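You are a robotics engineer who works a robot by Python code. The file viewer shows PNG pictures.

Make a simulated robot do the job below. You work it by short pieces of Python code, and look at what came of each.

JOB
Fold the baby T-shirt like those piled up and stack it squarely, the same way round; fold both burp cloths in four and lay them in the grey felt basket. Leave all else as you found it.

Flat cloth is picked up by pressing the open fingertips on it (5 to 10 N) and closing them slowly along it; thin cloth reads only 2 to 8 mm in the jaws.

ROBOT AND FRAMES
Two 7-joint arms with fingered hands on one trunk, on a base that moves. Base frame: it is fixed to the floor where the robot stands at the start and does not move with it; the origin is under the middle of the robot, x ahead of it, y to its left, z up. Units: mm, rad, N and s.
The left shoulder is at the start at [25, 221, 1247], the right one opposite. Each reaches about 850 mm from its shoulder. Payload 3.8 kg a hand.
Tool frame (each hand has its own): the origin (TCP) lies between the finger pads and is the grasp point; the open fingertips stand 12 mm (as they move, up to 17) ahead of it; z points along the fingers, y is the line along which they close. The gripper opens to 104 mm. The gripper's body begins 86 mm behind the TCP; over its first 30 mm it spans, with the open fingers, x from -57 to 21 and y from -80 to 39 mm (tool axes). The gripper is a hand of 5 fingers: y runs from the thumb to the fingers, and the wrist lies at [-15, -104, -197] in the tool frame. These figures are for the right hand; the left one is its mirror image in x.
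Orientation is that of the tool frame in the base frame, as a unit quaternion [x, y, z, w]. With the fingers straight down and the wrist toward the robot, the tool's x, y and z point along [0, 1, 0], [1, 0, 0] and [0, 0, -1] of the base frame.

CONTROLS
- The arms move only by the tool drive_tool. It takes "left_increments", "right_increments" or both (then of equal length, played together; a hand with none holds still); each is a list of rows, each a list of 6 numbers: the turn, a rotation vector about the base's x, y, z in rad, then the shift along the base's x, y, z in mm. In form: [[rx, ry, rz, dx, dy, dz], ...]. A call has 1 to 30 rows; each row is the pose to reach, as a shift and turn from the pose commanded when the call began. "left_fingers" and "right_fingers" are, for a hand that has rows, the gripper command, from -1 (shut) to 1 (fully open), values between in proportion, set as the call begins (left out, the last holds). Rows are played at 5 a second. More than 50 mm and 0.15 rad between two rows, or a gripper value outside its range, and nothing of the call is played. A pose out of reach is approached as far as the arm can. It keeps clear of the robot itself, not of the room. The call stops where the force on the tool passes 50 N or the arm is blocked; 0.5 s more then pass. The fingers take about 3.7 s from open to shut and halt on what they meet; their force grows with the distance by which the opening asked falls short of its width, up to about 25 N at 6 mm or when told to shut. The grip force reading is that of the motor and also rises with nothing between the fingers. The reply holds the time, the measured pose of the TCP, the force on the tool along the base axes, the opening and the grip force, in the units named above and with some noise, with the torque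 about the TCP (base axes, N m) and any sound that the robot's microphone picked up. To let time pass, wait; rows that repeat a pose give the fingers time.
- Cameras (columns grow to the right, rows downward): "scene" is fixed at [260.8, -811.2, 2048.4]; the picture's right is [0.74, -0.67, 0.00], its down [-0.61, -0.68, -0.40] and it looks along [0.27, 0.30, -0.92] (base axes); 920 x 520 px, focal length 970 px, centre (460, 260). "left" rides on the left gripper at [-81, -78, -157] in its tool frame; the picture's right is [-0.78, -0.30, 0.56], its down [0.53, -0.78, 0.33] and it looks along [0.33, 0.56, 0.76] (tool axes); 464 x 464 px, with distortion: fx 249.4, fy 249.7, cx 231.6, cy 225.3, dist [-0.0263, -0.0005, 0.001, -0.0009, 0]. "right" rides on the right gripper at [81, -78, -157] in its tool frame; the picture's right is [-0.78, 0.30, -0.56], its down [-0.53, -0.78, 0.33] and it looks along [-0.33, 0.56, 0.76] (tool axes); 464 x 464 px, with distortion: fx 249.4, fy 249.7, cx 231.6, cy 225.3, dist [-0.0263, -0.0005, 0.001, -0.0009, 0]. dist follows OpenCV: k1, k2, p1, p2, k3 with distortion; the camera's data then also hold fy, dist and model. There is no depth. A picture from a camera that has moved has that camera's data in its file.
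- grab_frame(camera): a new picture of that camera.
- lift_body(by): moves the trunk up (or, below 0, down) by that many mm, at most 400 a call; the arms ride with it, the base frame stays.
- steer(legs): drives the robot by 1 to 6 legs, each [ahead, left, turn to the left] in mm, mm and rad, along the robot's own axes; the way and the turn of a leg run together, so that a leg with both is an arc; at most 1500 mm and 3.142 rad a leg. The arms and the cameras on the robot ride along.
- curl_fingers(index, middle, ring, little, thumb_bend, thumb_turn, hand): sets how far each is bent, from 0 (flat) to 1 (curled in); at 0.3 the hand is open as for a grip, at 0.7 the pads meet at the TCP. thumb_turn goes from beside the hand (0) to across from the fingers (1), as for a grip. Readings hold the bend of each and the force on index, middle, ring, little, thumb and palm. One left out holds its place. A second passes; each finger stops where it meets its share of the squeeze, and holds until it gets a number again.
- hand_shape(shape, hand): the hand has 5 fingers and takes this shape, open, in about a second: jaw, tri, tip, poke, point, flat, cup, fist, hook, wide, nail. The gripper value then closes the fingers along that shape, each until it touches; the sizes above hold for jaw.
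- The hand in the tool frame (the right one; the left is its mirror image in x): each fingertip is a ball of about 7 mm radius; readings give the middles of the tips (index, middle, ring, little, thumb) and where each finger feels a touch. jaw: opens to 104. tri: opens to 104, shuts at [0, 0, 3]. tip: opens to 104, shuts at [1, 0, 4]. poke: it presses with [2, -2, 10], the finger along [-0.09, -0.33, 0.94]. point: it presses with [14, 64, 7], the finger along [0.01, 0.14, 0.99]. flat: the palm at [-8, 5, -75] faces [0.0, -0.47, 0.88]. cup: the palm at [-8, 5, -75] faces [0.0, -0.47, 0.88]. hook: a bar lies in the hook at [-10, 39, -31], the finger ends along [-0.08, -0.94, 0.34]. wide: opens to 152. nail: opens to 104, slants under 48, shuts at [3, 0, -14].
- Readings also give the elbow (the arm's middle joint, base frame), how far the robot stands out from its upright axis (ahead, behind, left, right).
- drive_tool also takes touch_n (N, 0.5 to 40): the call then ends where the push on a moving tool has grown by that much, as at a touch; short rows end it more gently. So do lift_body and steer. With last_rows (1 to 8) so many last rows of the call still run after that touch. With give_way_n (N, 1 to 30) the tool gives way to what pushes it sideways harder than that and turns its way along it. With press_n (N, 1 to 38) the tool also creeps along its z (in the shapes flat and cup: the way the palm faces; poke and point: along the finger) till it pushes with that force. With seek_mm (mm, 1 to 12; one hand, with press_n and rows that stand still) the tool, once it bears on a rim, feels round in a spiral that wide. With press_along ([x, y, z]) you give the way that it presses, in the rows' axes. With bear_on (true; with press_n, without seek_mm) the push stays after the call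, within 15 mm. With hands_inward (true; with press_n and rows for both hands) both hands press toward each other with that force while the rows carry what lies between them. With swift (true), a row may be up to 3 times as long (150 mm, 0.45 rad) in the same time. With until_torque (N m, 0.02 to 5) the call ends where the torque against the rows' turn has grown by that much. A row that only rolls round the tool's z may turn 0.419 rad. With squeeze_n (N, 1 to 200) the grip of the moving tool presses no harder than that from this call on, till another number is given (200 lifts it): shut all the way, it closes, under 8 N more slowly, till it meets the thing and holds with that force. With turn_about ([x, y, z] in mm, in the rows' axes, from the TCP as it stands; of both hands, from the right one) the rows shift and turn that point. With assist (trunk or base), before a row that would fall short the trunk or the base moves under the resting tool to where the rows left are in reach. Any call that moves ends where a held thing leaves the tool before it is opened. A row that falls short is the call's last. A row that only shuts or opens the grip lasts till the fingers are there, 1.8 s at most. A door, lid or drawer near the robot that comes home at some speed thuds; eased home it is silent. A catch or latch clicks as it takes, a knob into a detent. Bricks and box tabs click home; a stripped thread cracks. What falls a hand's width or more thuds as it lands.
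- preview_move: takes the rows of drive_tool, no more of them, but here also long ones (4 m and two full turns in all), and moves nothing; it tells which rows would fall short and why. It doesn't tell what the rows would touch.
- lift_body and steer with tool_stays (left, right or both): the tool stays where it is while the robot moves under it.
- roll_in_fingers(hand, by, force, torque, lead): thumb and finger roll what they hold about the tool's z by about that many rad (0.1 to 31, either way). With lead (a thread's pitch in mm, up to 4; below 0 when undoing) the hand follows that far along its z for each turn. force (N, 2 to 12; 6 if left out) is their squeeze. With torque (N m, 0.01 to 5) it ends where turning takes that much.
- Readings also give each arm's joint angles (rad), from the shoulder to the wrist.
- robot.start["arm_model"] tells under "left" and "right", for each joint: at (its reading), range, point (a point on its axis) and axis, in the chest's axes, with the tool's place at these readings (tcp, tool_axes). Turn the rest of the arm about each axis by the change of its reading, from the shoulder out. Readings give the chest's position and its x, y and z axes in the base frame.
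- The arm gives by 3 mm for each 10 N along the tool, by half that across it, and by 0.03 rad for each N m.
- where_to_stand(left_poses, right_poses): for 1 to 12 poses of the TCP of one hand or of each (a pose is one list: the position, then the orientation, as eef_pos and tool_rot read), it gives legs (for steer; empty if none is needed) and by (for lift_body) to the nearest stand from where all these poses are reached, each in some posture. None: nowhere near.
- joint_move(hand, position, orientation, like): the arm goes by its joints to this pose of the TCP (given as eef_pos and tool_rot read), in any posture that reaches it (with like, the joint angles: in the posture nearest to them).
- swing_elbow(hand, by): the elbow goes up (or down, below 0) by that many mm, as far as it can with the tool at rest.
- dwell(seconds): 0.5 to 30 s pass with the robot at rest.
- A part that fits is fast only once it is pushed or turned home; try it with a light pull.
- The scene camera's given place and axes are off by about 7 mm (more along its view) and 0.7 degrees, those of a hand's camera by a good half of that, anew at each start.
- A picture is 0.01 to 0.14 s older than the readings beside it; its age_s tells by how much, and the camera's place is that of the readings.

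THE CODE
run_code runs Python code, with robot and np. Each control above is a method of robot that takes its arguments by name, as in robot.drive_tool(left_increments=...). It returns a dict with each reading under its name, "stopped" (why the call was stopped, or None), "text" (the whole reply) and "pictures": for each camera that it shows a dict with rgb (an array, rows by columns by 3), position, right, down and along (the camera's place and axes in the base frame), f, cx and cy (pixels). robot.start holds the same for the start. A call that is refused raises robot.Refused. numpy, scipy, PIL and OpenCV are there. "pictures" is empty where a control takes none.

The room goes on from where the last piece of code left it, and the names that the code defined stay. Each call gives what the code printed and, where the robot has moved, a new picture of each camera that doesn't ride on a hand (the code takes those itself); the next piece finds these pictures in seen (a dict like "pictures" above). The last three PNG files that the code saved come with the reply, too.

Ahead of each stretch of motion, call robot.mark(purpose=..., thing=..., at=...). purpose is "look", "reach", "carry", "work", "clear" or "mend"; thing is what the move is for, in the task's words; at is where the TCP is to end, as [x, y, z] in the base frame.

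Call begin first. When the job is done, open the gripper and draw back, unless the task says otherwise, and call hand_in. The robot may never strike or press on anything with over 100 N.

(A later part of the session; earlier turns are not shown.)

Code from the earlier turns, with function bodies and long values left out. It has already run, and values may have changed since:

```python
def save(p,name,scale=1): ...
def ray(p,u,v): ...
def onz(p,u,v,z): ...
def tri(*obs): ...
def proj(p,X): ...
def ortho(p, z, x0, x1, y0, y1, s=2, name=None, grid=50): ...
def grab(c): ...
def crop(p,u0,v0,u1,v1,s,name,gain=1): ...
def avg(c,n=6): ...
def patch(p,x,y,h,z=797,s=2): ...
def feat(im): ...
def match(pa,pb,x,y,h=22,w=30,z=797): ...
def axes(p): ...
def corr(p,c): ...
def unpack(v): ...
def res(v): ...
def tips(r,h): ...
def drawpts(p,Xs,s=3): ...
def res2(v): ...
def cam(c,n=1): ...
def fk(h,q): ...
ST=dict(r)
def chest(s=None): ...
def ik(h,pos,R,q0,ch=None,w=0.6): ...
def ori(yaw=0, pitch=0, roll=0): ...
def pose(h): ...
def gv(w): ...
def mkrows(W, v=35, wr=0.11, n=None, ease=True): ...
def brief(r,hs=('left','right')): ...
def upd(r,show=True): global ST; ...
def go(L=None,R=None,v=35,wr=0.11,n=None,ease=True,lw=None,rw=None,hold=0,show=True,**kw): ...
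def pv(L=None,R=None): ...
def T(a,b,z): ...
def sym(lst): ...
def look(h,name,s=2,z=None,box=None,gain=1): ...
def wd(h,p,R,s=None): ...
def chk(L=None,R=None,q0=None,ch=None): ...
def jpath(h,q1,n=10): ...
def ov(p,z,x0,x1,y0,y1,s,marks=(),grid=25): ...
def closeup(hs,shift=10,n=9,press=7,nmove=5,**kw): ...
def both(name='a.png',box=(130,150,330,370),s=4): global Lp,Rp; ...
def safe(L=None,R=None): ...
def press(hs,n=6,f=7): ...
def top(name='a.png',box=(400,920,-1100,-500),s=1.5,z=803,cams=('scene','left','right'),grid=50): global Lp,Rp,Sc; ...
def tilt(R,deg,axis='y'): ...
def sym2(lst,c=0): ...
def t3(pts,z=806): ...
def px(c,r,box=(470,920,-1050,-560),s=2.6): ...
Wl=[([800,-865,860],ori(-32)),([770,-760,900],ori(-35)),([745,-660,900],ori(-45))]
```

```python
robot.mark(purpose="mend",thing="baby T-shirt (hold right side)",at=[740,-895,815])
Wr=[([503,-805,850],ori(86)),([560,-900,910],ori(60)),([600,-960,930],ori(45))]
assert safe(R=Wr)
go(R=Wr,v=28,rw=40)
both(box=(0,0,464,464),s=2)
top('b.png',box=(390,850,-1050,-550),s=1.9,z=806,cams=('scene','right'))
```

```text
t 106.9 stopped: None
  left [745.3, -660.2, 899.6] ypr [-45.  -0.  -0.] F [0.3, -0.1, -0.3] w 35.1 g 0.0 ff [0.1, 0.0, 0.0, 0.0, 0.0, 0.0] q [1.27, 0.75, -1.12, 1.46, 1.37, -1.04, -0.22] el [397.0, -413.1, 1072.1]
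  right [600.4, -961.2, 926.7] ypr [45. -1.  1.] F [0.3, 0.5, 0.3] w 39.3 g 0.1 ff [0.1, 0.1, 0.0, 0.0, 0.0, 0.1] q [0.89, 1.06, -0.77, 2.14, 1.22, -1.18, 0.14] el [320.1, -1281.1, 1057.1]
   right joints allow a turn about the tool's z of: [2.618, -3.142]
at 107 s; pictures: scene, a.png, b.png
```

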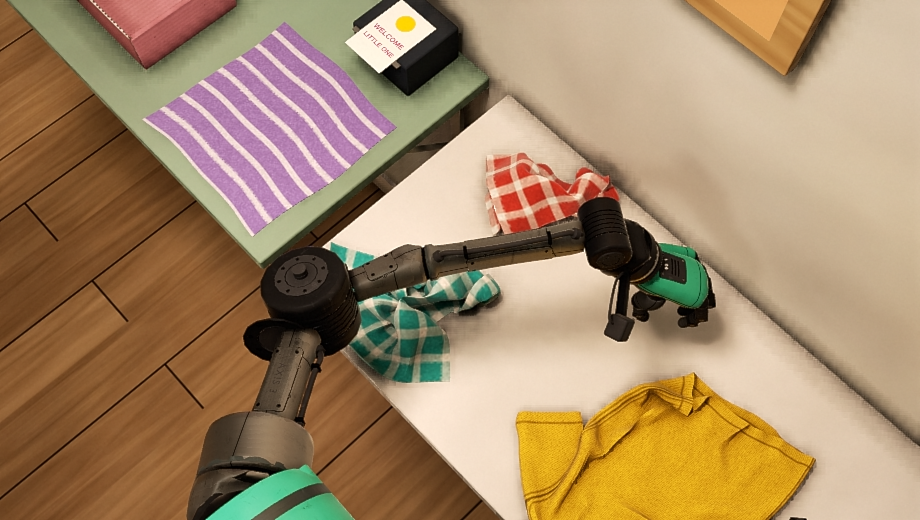

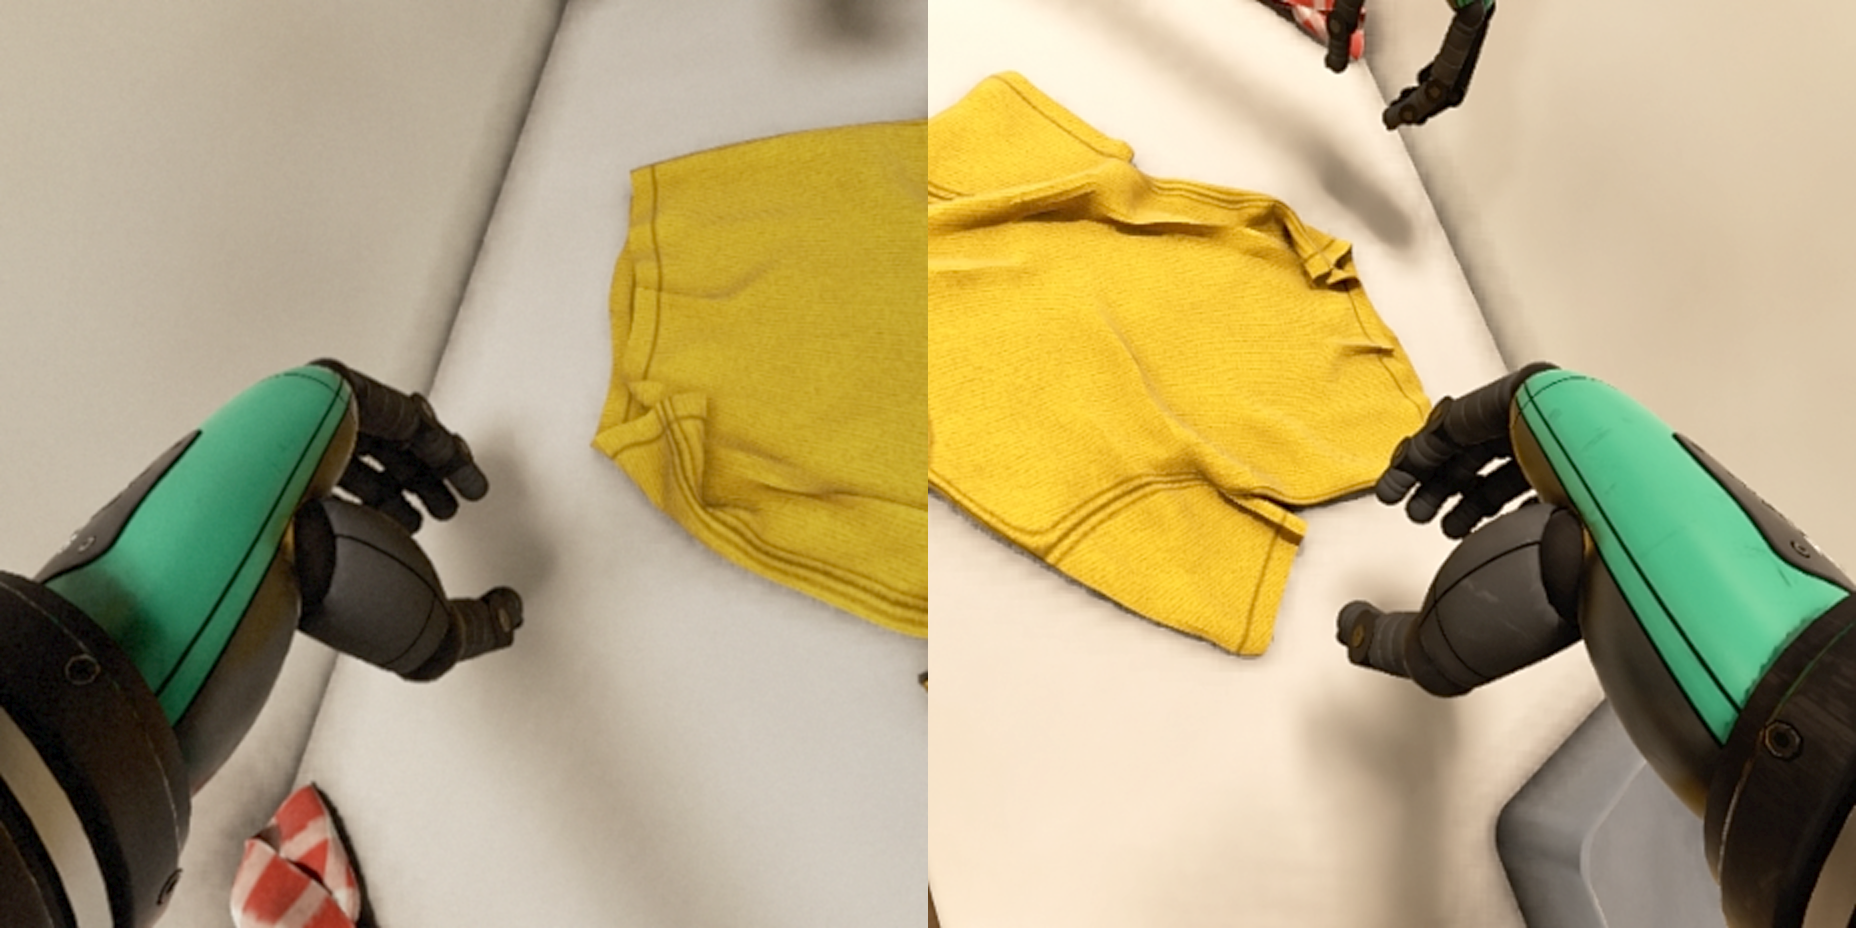

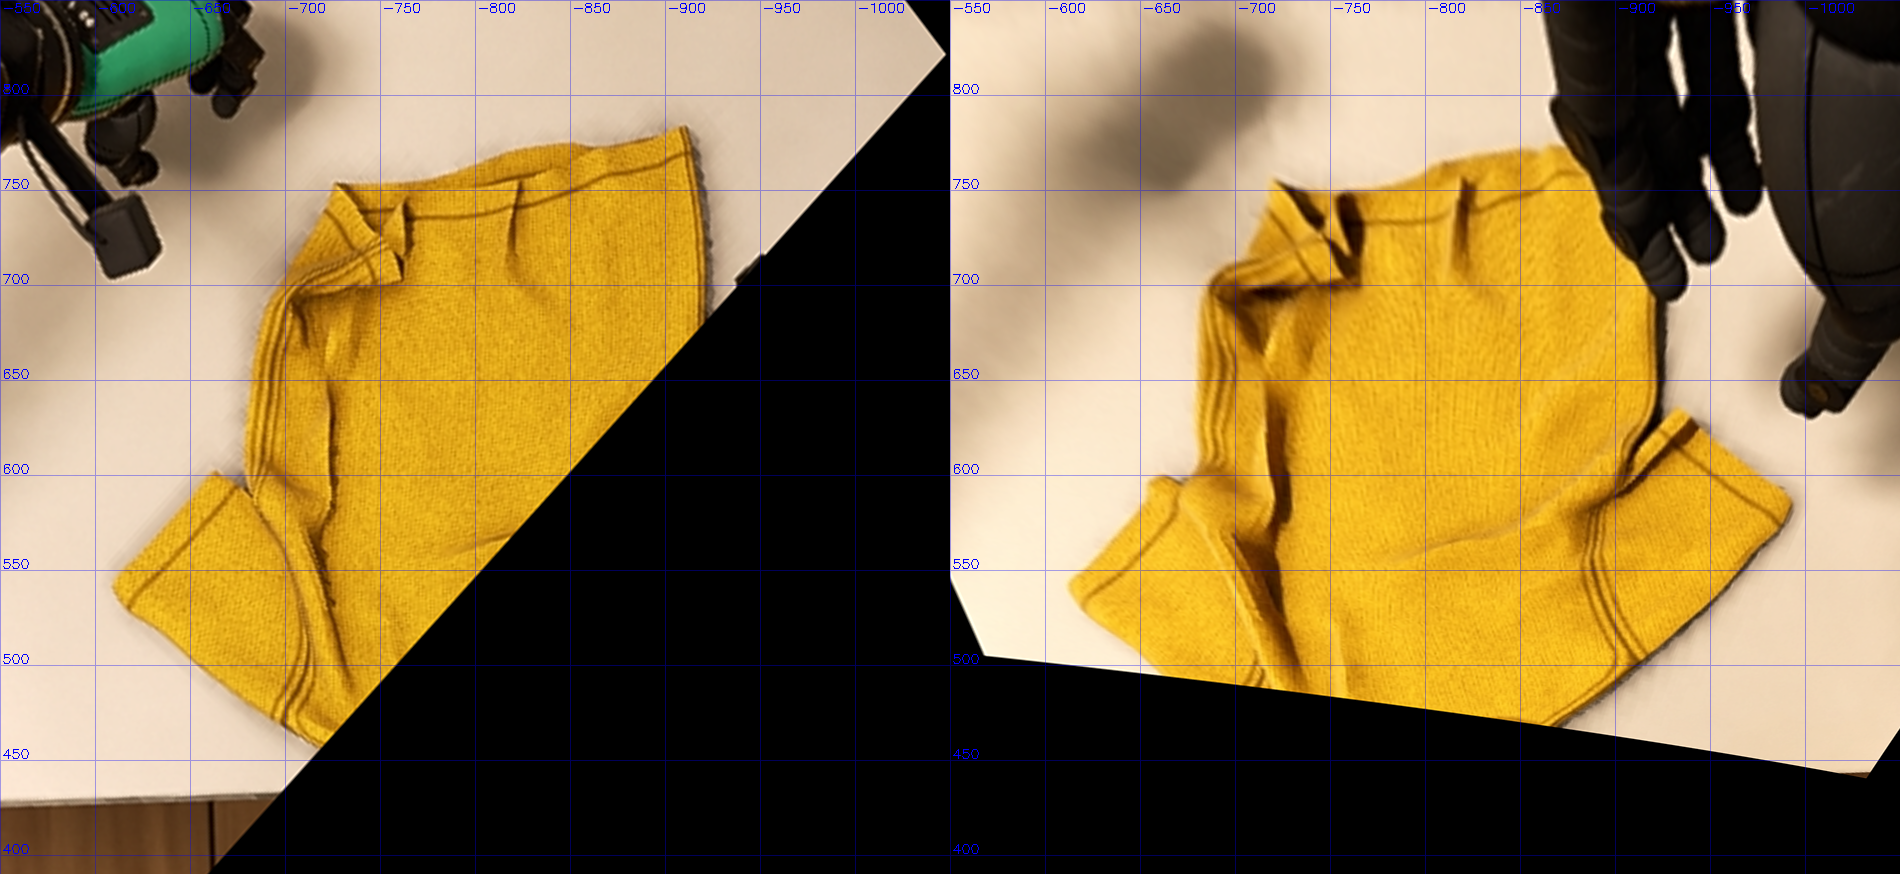

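```python
W=dict(L=[([725,-720,865],ori(-80)),([718,-737,823],ori(-88))],R=[([690,-905,865],ori(12)),([704,-892,821],ori(3))])
chk(**W);assert safe(**W)
go(**W,v=14,wr=0.07,lw=104,rw=104,show=False)
press(['right'],6,9)
press(['left'],5,2.5)
robot.mark(purpose="mend",thing="baby T-shirt (smooth left hem corner)",at=[755,-565,816])
z=ST['left_eef_pos'][2]
go(L=[([721,-690,z],None),([730,-660,z],None)],v=9,press_n=2.5)
both(box=(0,0,464,464),s=2)
```

```text
l [ 725 -720  865] d 547 [ 1.24  0.52 -1.08  1.19  1.62 -1.23 -0.93] 0.0 [ 427. -469. 1053.]
l [ 718 -737  823] d 564 [ 1.2   0.43 -1.1   1.07  1.64 -1.24 -1.12] 0.0 [ 431. -493. 1038.]
r [ 690 -905  865] d 423 [ 1.05  0.7  -1.08  1.84  0.64 -1.28  0.83] 0.0 [  393. -1202.  1023.]
r [ 704 -892  821] d 451 [ 1.07  0.6  -1.2   1.72  0.52 -1.27  1.04] 0.0 [  406. -1178.  1015.]
t 111.9 stopped: None
  left [716.7, -736.8, 823.6] ypr [-88.   0.   0.] F [0.3, -0.2, -0.2] w 98.0 g 0.0 ff [0.0, 0.1, 0.0, 0.0, 0.0, 0.0] q [1.21, 0.45, -1.12, 1.08, 1.66, -1.23, -1.12] el [431.0, -490.0, 1040.9]
  right [704.0, -891.3, 812.0] ypr [ 3.  1. -0.] F [-1.5, -0.2, 9.0] w 97.2 g 0.0 ff [0.0, 0.1, 0.1, 0.1, 0.0, 0.0] q [0.9, 0.54, -1.02, 1.71, 0.4, -1.3, 0.92] el [387.9, -1162.9, 981.2]
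   right joints allow a turn about the tool's z of: [2.094, -2.269]
t 113.5 stopped: None
  left [717.2, -736.2, 817.9] ypr [-88.   0.   0.] F [0.2, -0.1, 0.0] w 98.0 g 0.0 ff [0.0, 0.1, 0.1, 0.1, 0.1, 0.0] q [1.2, 0.44, -1.12, 1.07, 1.66, -1.22, -1.13] el [431.0, -492.0, 1038.9]
  right [703.7, -891.2, 812.2] ypr [ 3.  1. -0.] F [-1.5, 0.1, 9.4] w 92.3 g 0.1 ff [0.0, 0.0, 0.0, 0.0, 0.0, 0.0] q [0.9, 0.54, -1.02, 1.71, 0.4, -1.3, 0.92] el [388.0, -1164.0, 981.1]
   left joints allow a turn about the tool's z of: [0.524, -3.316]
t 116.2 stopped: None
  left [730.0, -661.2, 815.1] ypr [-88.   1.   0.] F [-0.2, -2.8, 2.9] w 97.5 g 0.1 ff [0.0, 0.0, 0.1, 0.0, 0.0, 0.0] q [1.2, 0.51, -1.05, 0.96, 1.7, -1.3, -1.31] el [422.9, -471.9, 1041.9]
  right [704.3, -890.8, 812.3] ypr [ 4.  1. -0.] F [0.2, 1.7, 9.1] w 93.1 g 0.1 ff [0.0, 0.0, 0.0, 0.0, 0.0, 0.0] q [0.91, 0.54, -1.02, 1.71, 0.4, -1.3, 0.92] el [389.0, -1162.9, 980.8]
   left joints allow a turn about the tool's z of: [0.349, -3.491]
at 117 s; pictures: scene, a.png
```

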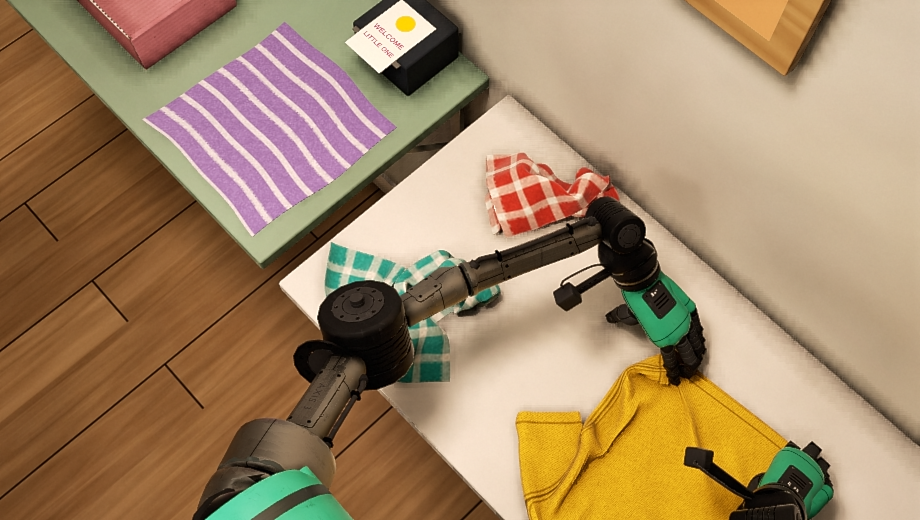

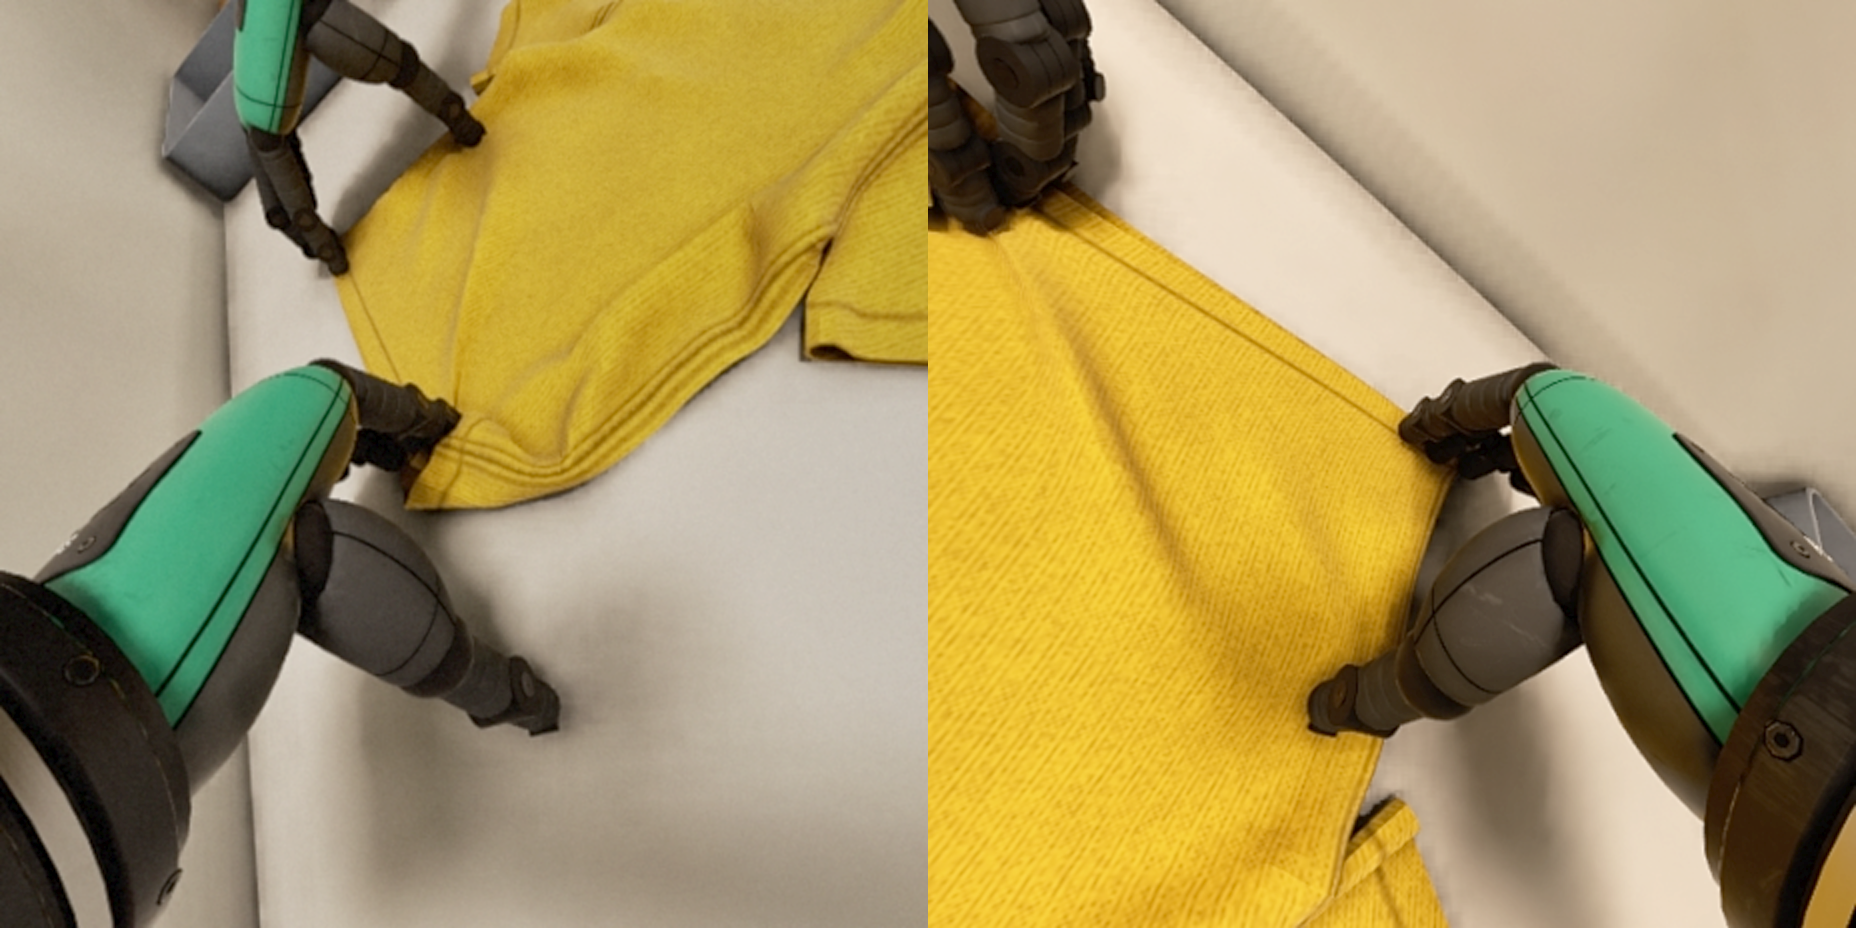

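```python
z=ST['left_eef_pos'][2]
go(L=[([738,-610,z],None),([746,-560,z],None)],v=9,press_n=2.0)
both(box=(0,0,464,464),s=2)
```

```text
t 122.5 stopped: None
  left [746.3, -559.1, 814.5] ypr [-88.   0.   0.] F [0.0, 0.4, 1.8] w 97.5 g 0.1 ff [0.0, 2.1, 0.0, 0.1, 0.1, 0.1] q [1.27, 0.5, -0.99, 0.62, 1.72, -1.45, -1.59] el [432.0, -472.9, 1060.0]
  right [703.7, -890.0, 812.5] ypr [ 4.  1. -0.] F [-0.4, 1.5, 9.0] w 91.8 g 0.0 ff [0.1, 0.1, 0.0, 0.0, 0.1, 0.0] q [0.91, 0.54, -1.02, 1.71, 0.4, -1.3, 0.92] el [389.0, -1162.9, 980.8]
   left joints allow a turn about the tool's z of: [0.0, -3.491]
at 123 s; pictures: scene, a.png
```

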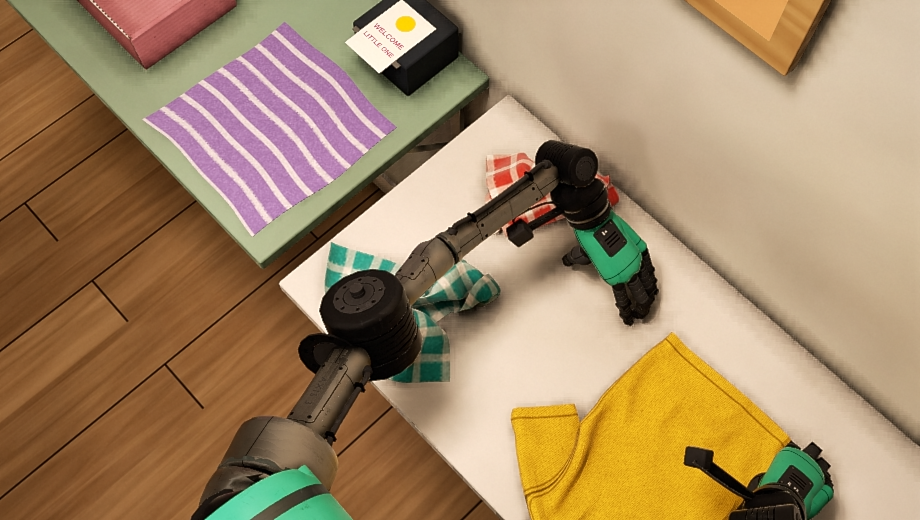

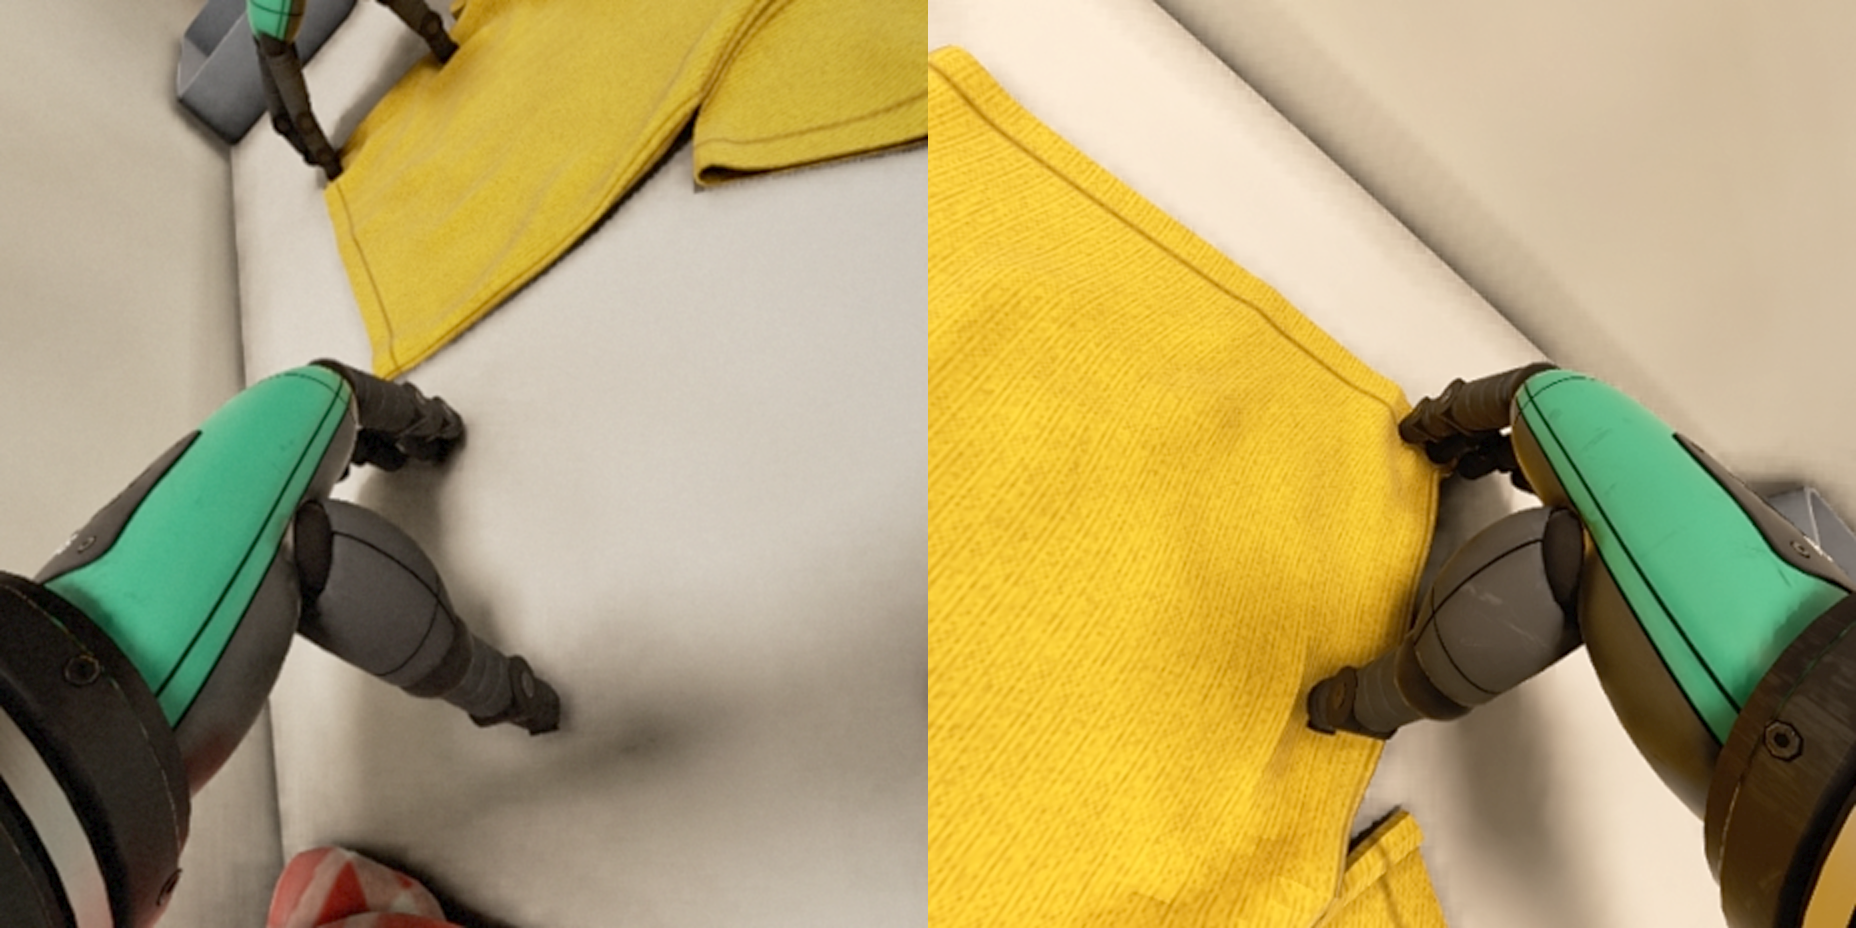

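```python
robot.mark(purpose="reach",thing="baby T-shirt sleeves",at=[560,-620,816])
W=dict(L=[([735,-562,860],ori(-85)),([620,-590,900],ori(-70)),([545,-610,890],ori(-65))],R=[([700,-897,855],ori(8)),([620,-960,900],ori(45)),([560,-985,890],ori(65))])
assert safe(**W)
go(**W,v=28,lw=30,rw=30)
top('*',box=(380,850,-1080,-530),s=2,z=803)
```

```text
t 126.9 stopped: None
  left [545.2, -611.0, 889.2] ypr [-65.  -0.   0.] F [0.3, 0.1, -0.3] w 29.9 g 0.0 ff [0.0, 0.0, 0.0, 0.1, 0.0, 0.1] q [0.87, 1.35, -0.91, 2.15, 1.65, -0.95, -0.51] el [250.1, -314.8, 1107.0]
  right [559.7, -986.8, 885.0] ypr [65. -1. -0.] F [0.1, 0.2, 0.0] w 28.1 g 0.1 ff [0.1, 0.0, 0.1, 0.0, 0.1, 0.0] q [0.75, 1.21, -0.76, 2.14, 1.48, -1.04, -0.38] el [283.2, -1303.0, 1071.0]
   left joints allow a turn about the tool's z of: [2.967, -2.793] | right joints allow a turn about the tool's z of: [1.745, -2.967]
at 127 s; pictures: scene, a.png, b.png, c.png
```

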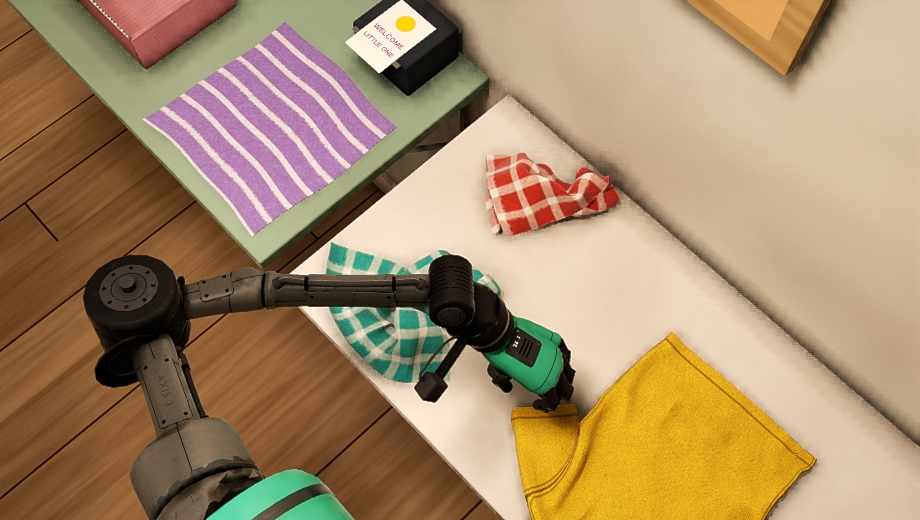

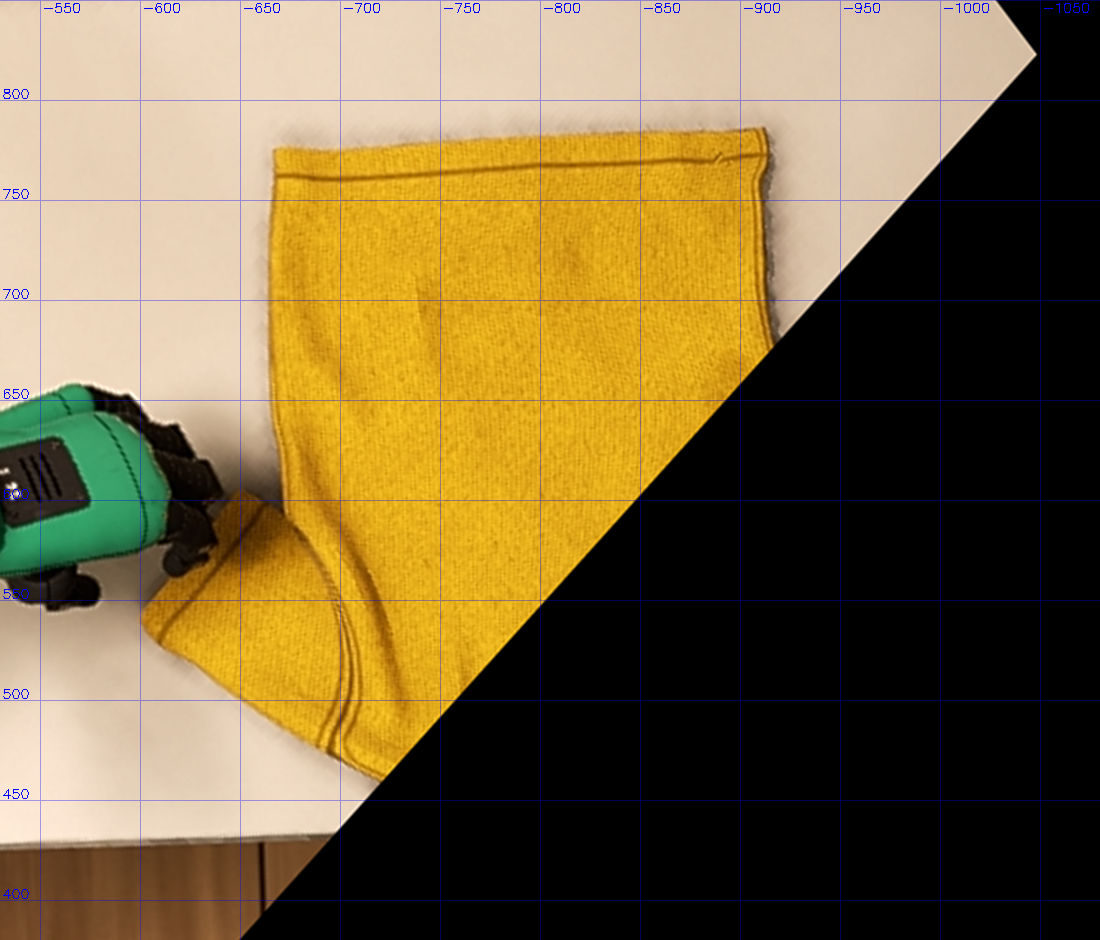

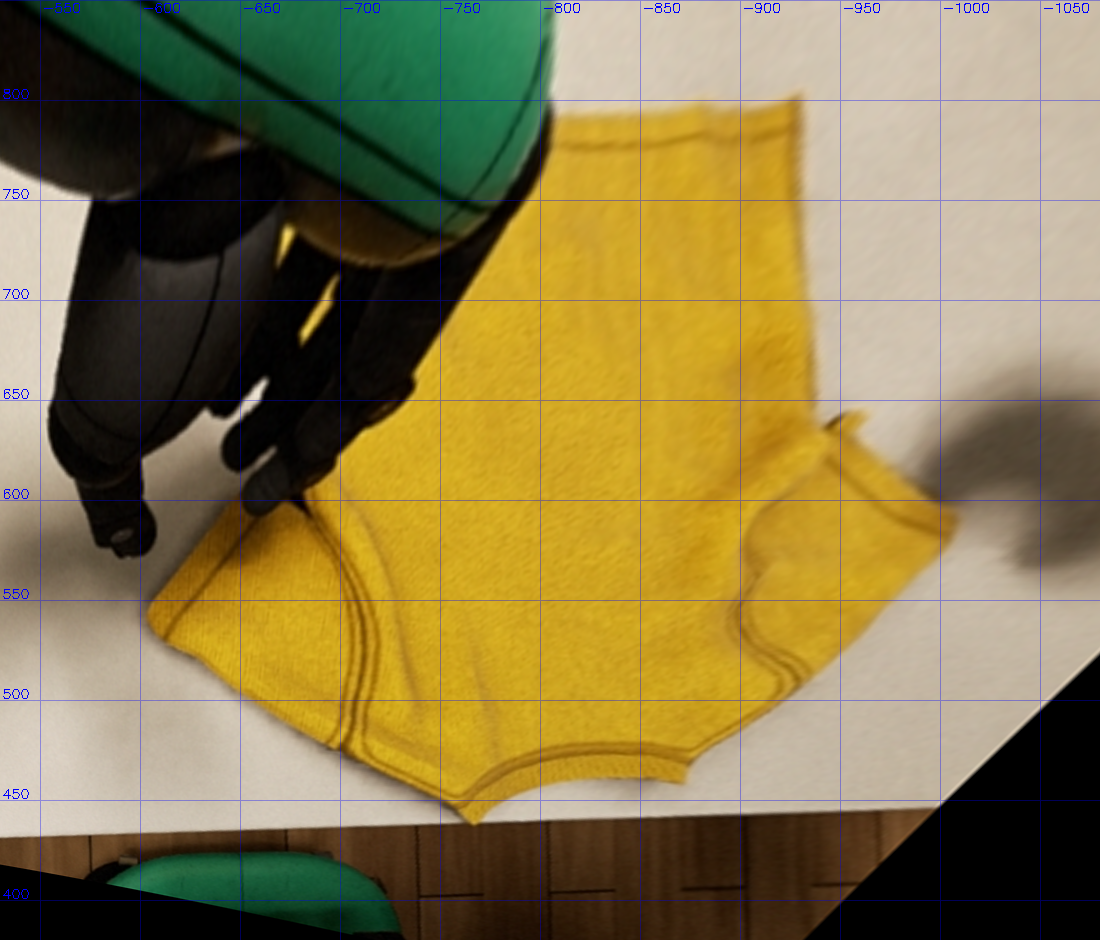

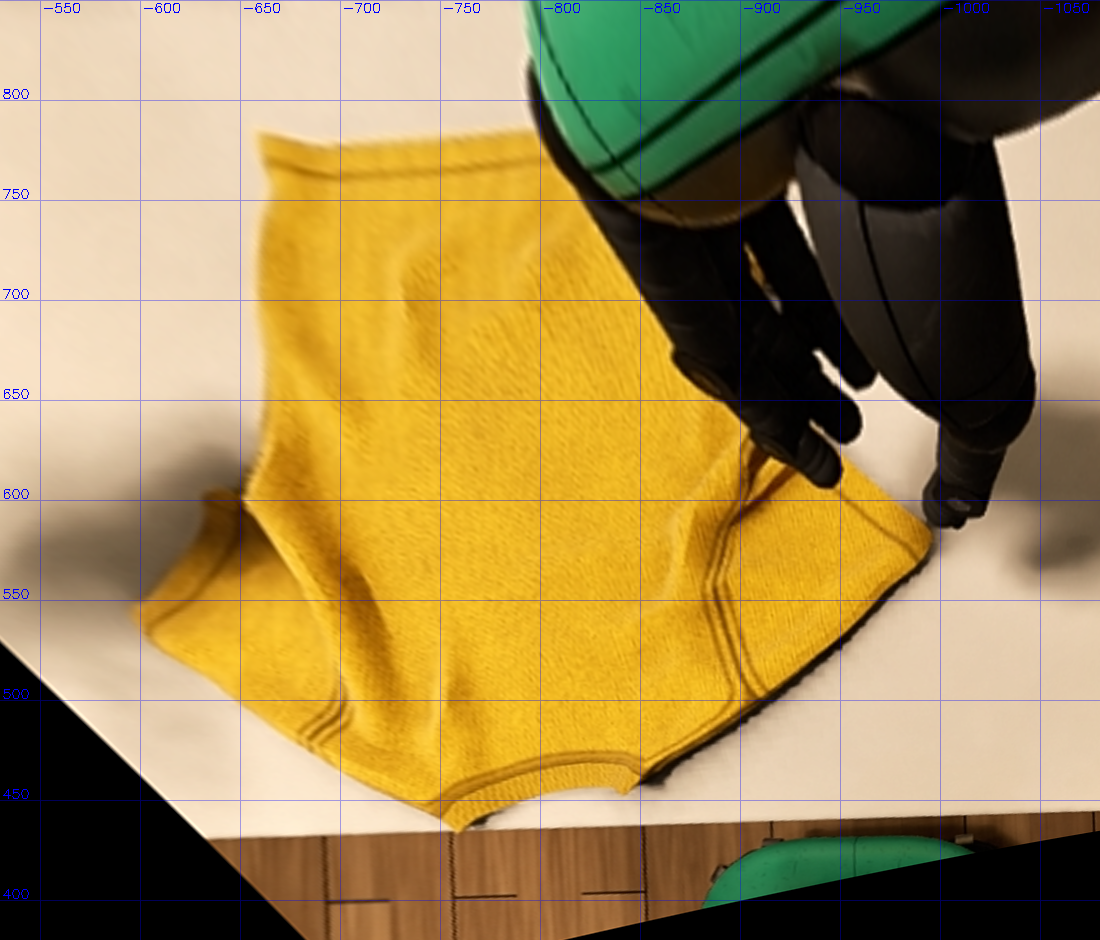

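```python
W=dict(L=[([537,-632,845],None),([536,-634,821],None)],R=[([570,-960,845],None),([571,-956,821],None)])
assert safe(**W)
go(**W,v=18,lw=22,rw=22,show=False)
press(['left','right'],5,4)
robot.mark(purpose="mend",thing="baby T-shirt (spread and square it)",at=[470,-603,815])
zl,zr=ST['left_eef_pos'][2],ST['right_eef_pos'][2]
W=dict(L=[([515,-615,zl],None),([470,-602,zl],None)],R=[([535,-972,zr],None),([484,-980,zr],None)])
assert safe(**W)
go(**W,v=9,press_n=4)
top('*',box=(360,830,-1080,-530),s=2,z=803)
```

```text
t 130.0 stopped: None
  left [536.0, -634.0, 815.7] ypr [-65.   0.  -0.] F [0.1, -0.4, 3.7] w 21.3 g 0.0 ff [0.0, 0.1, 0.0, 0.0, 0.1, 0.0] q [0.75, 1.26, -1.0, 2.11, 1.46, -0.81, -0.48] el [258.2, -324.1, 1076.9]
  right [570.8, -955.6, 814.2] ypr [65. -0. -0.] F [1.0, 0.7, 5.1] w 23.4 g 0.1 ff [0.0, 0.0, 0.1, 0.1, 0.0, 0.0] q [0.71, 1.06, -0.9, 2.03, 1.3, -0.95, -0.37] el [300.1, -1279.1, 1032.1]
   left joints allow a turn about the tool's z of: [2.967, -1.92] | right joints allow a turn about the tool's z of: [1.92, -2.967]
t 132.9 stopped: None
  left [471.1, -602.6, 815.2] ypr [-65.   0.   0.] F [1.5, -1.7, 4.8] w 21.8 g 0.0 ff [0.0, 0.0, 0.0, 0.0, 0.0, 0.0] q [0.64, 1.55, -1.02, 2.3, 1.55, -0.61, -0.57] el [207.8, -304.0, 1139.0]
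  right [483.6, -980.0, 813.9] ypr [65. -1.  0.] F [0.6, 1.3, 3.4] w 18.7 g 2.5 ff [0.0, 0.1, 0.0, 0.0, 0.0, 0.0] q [0.53, 1.37, -0.88, 2.32, 1.27, -0.75, -0.28] el [244.0, -1319.0, 1092.0]
   left joints allow a turn about the tool's z of: [3.142, -0.175] | right joints allow a turn about the tool's z of: [0.698, -3.316]
at 133 s; pictures: scene, a.png, b.png, c.png
```

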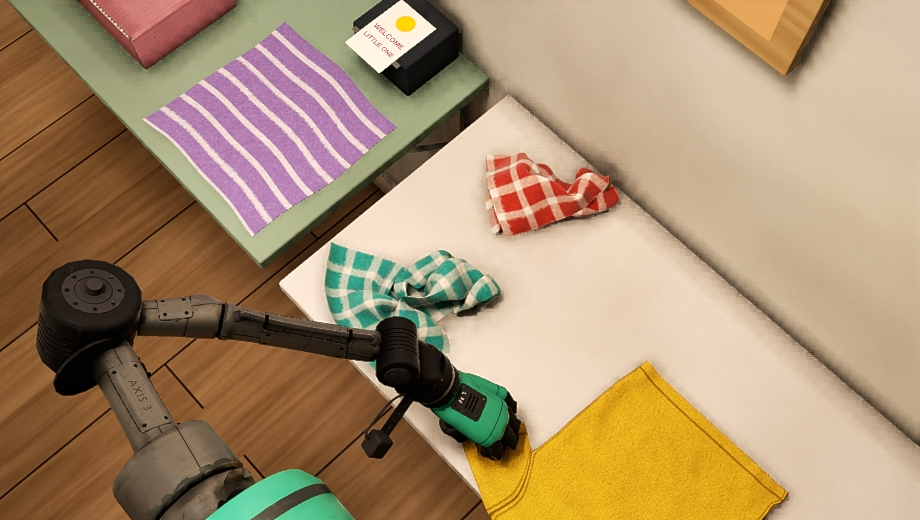

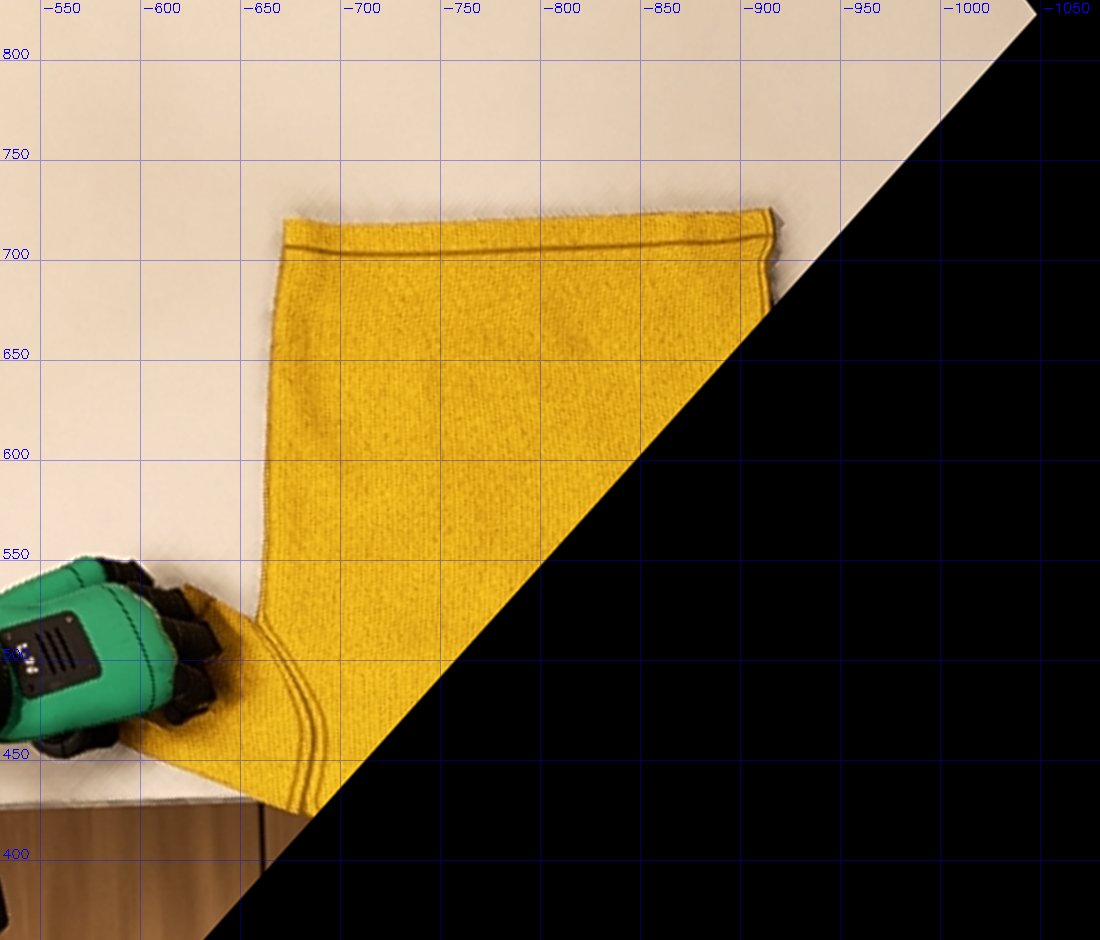

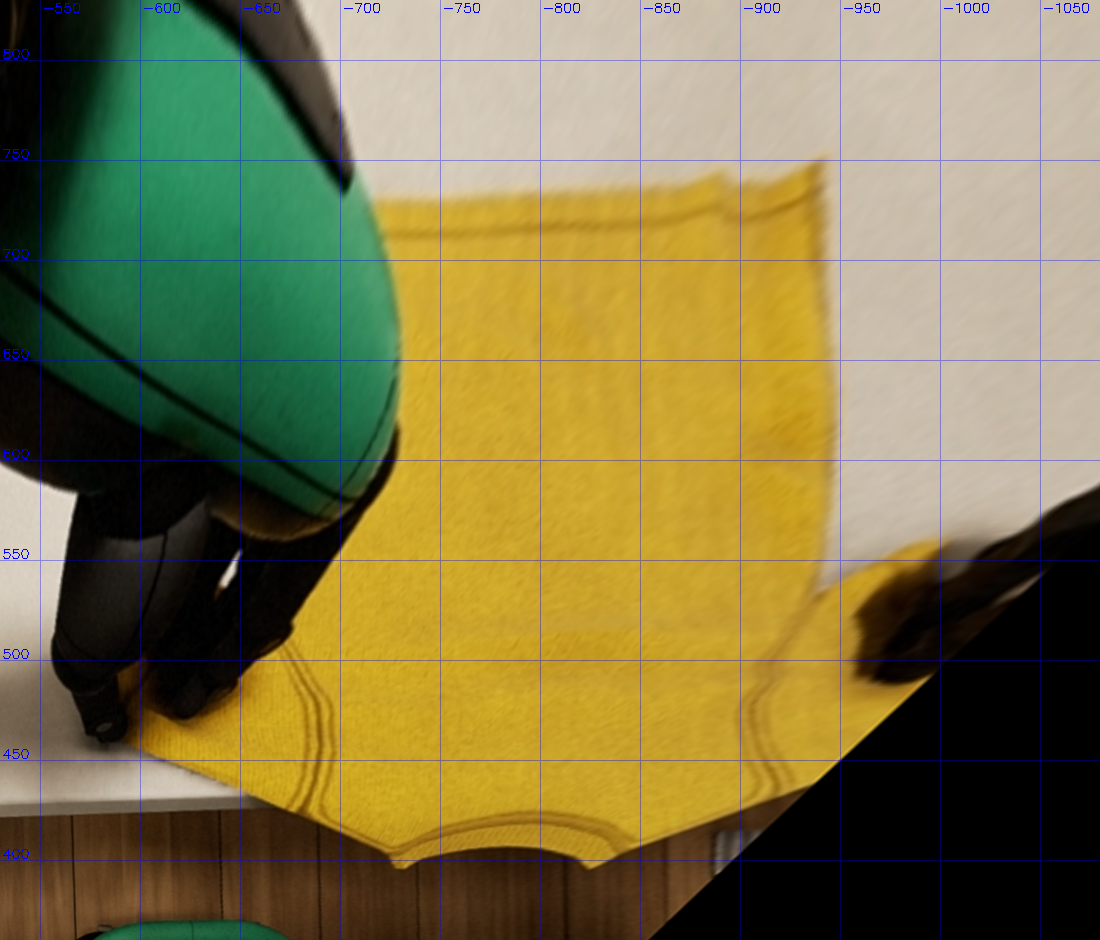

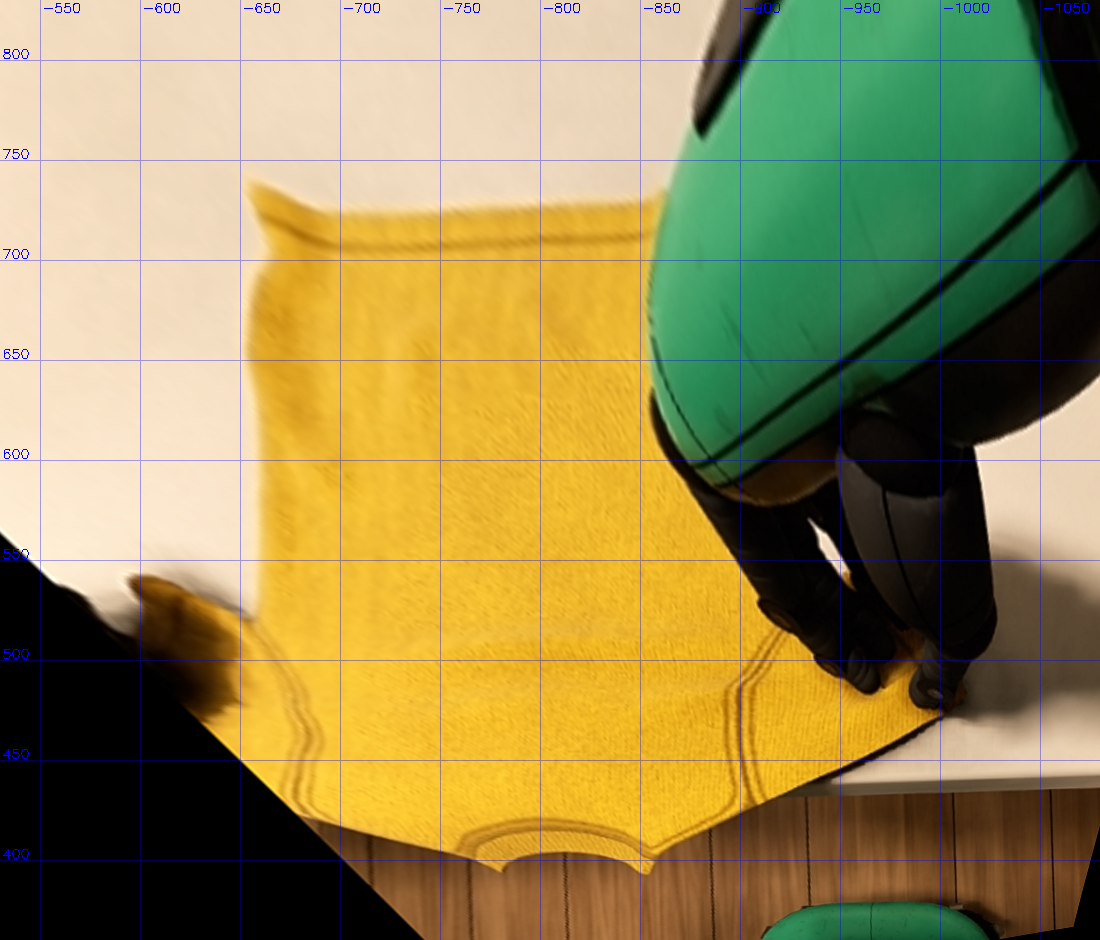

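```python
robot.mark(purpose="reach",thing="baby T-shirt left sleeve",at=[490,-628,815])
W=dict(L=[([478,-600,860],ori(-65)),([590,-570,900],ori(-55)),([690,-590,900],ori(-50)),([700,-600,880],ori(-50))],
       R=[([490,-975,855],ori(65)),([510,-880,885],ori(65)),([495,-720,885],ori(62)),([488,-632,865],ori(62))])
assert safe(**W)
go(**W,v=30,lw=50,rw=36)
top('*',box=(380,780,-900,-500),s=2.5,z=803,grid=25)
```

```text
t 137.3 stopped: None
  left [698.0, -599.2, 878.0] ypr [-50.  -0.  -0.] F [0.0, -0.3, -0.3] w 47.6 g 0.1 ff [0.0, 0.0, 0.1, 0.1, 0.0, 0.1] q [1.04, 0.92, -0.91, 1.6, 1.44, -1.08, -0.41] el [345.0, -374.9, 1053.1]
  right [487.8, -632.5, 864.0] ypr [62. -0.  0.] F [0.1, 0.0, 0.0] w 35.6 g 0.1 ff [0.0, 0.0, 0.1, 0.0, 0.0, 0.0] q [0.94, 0.12, -1.24, 1.88, 0.62, -1.34, 0.4] el [409.9, -1043.0, 963.9]
   left joints allow a turn about the tool's z of: [1.745, -3.491] | right joints allow a turn about the tool's z of: [1.222, -2.094]
at 137 s; pictures: scene, a.png, b.png, c.png
```

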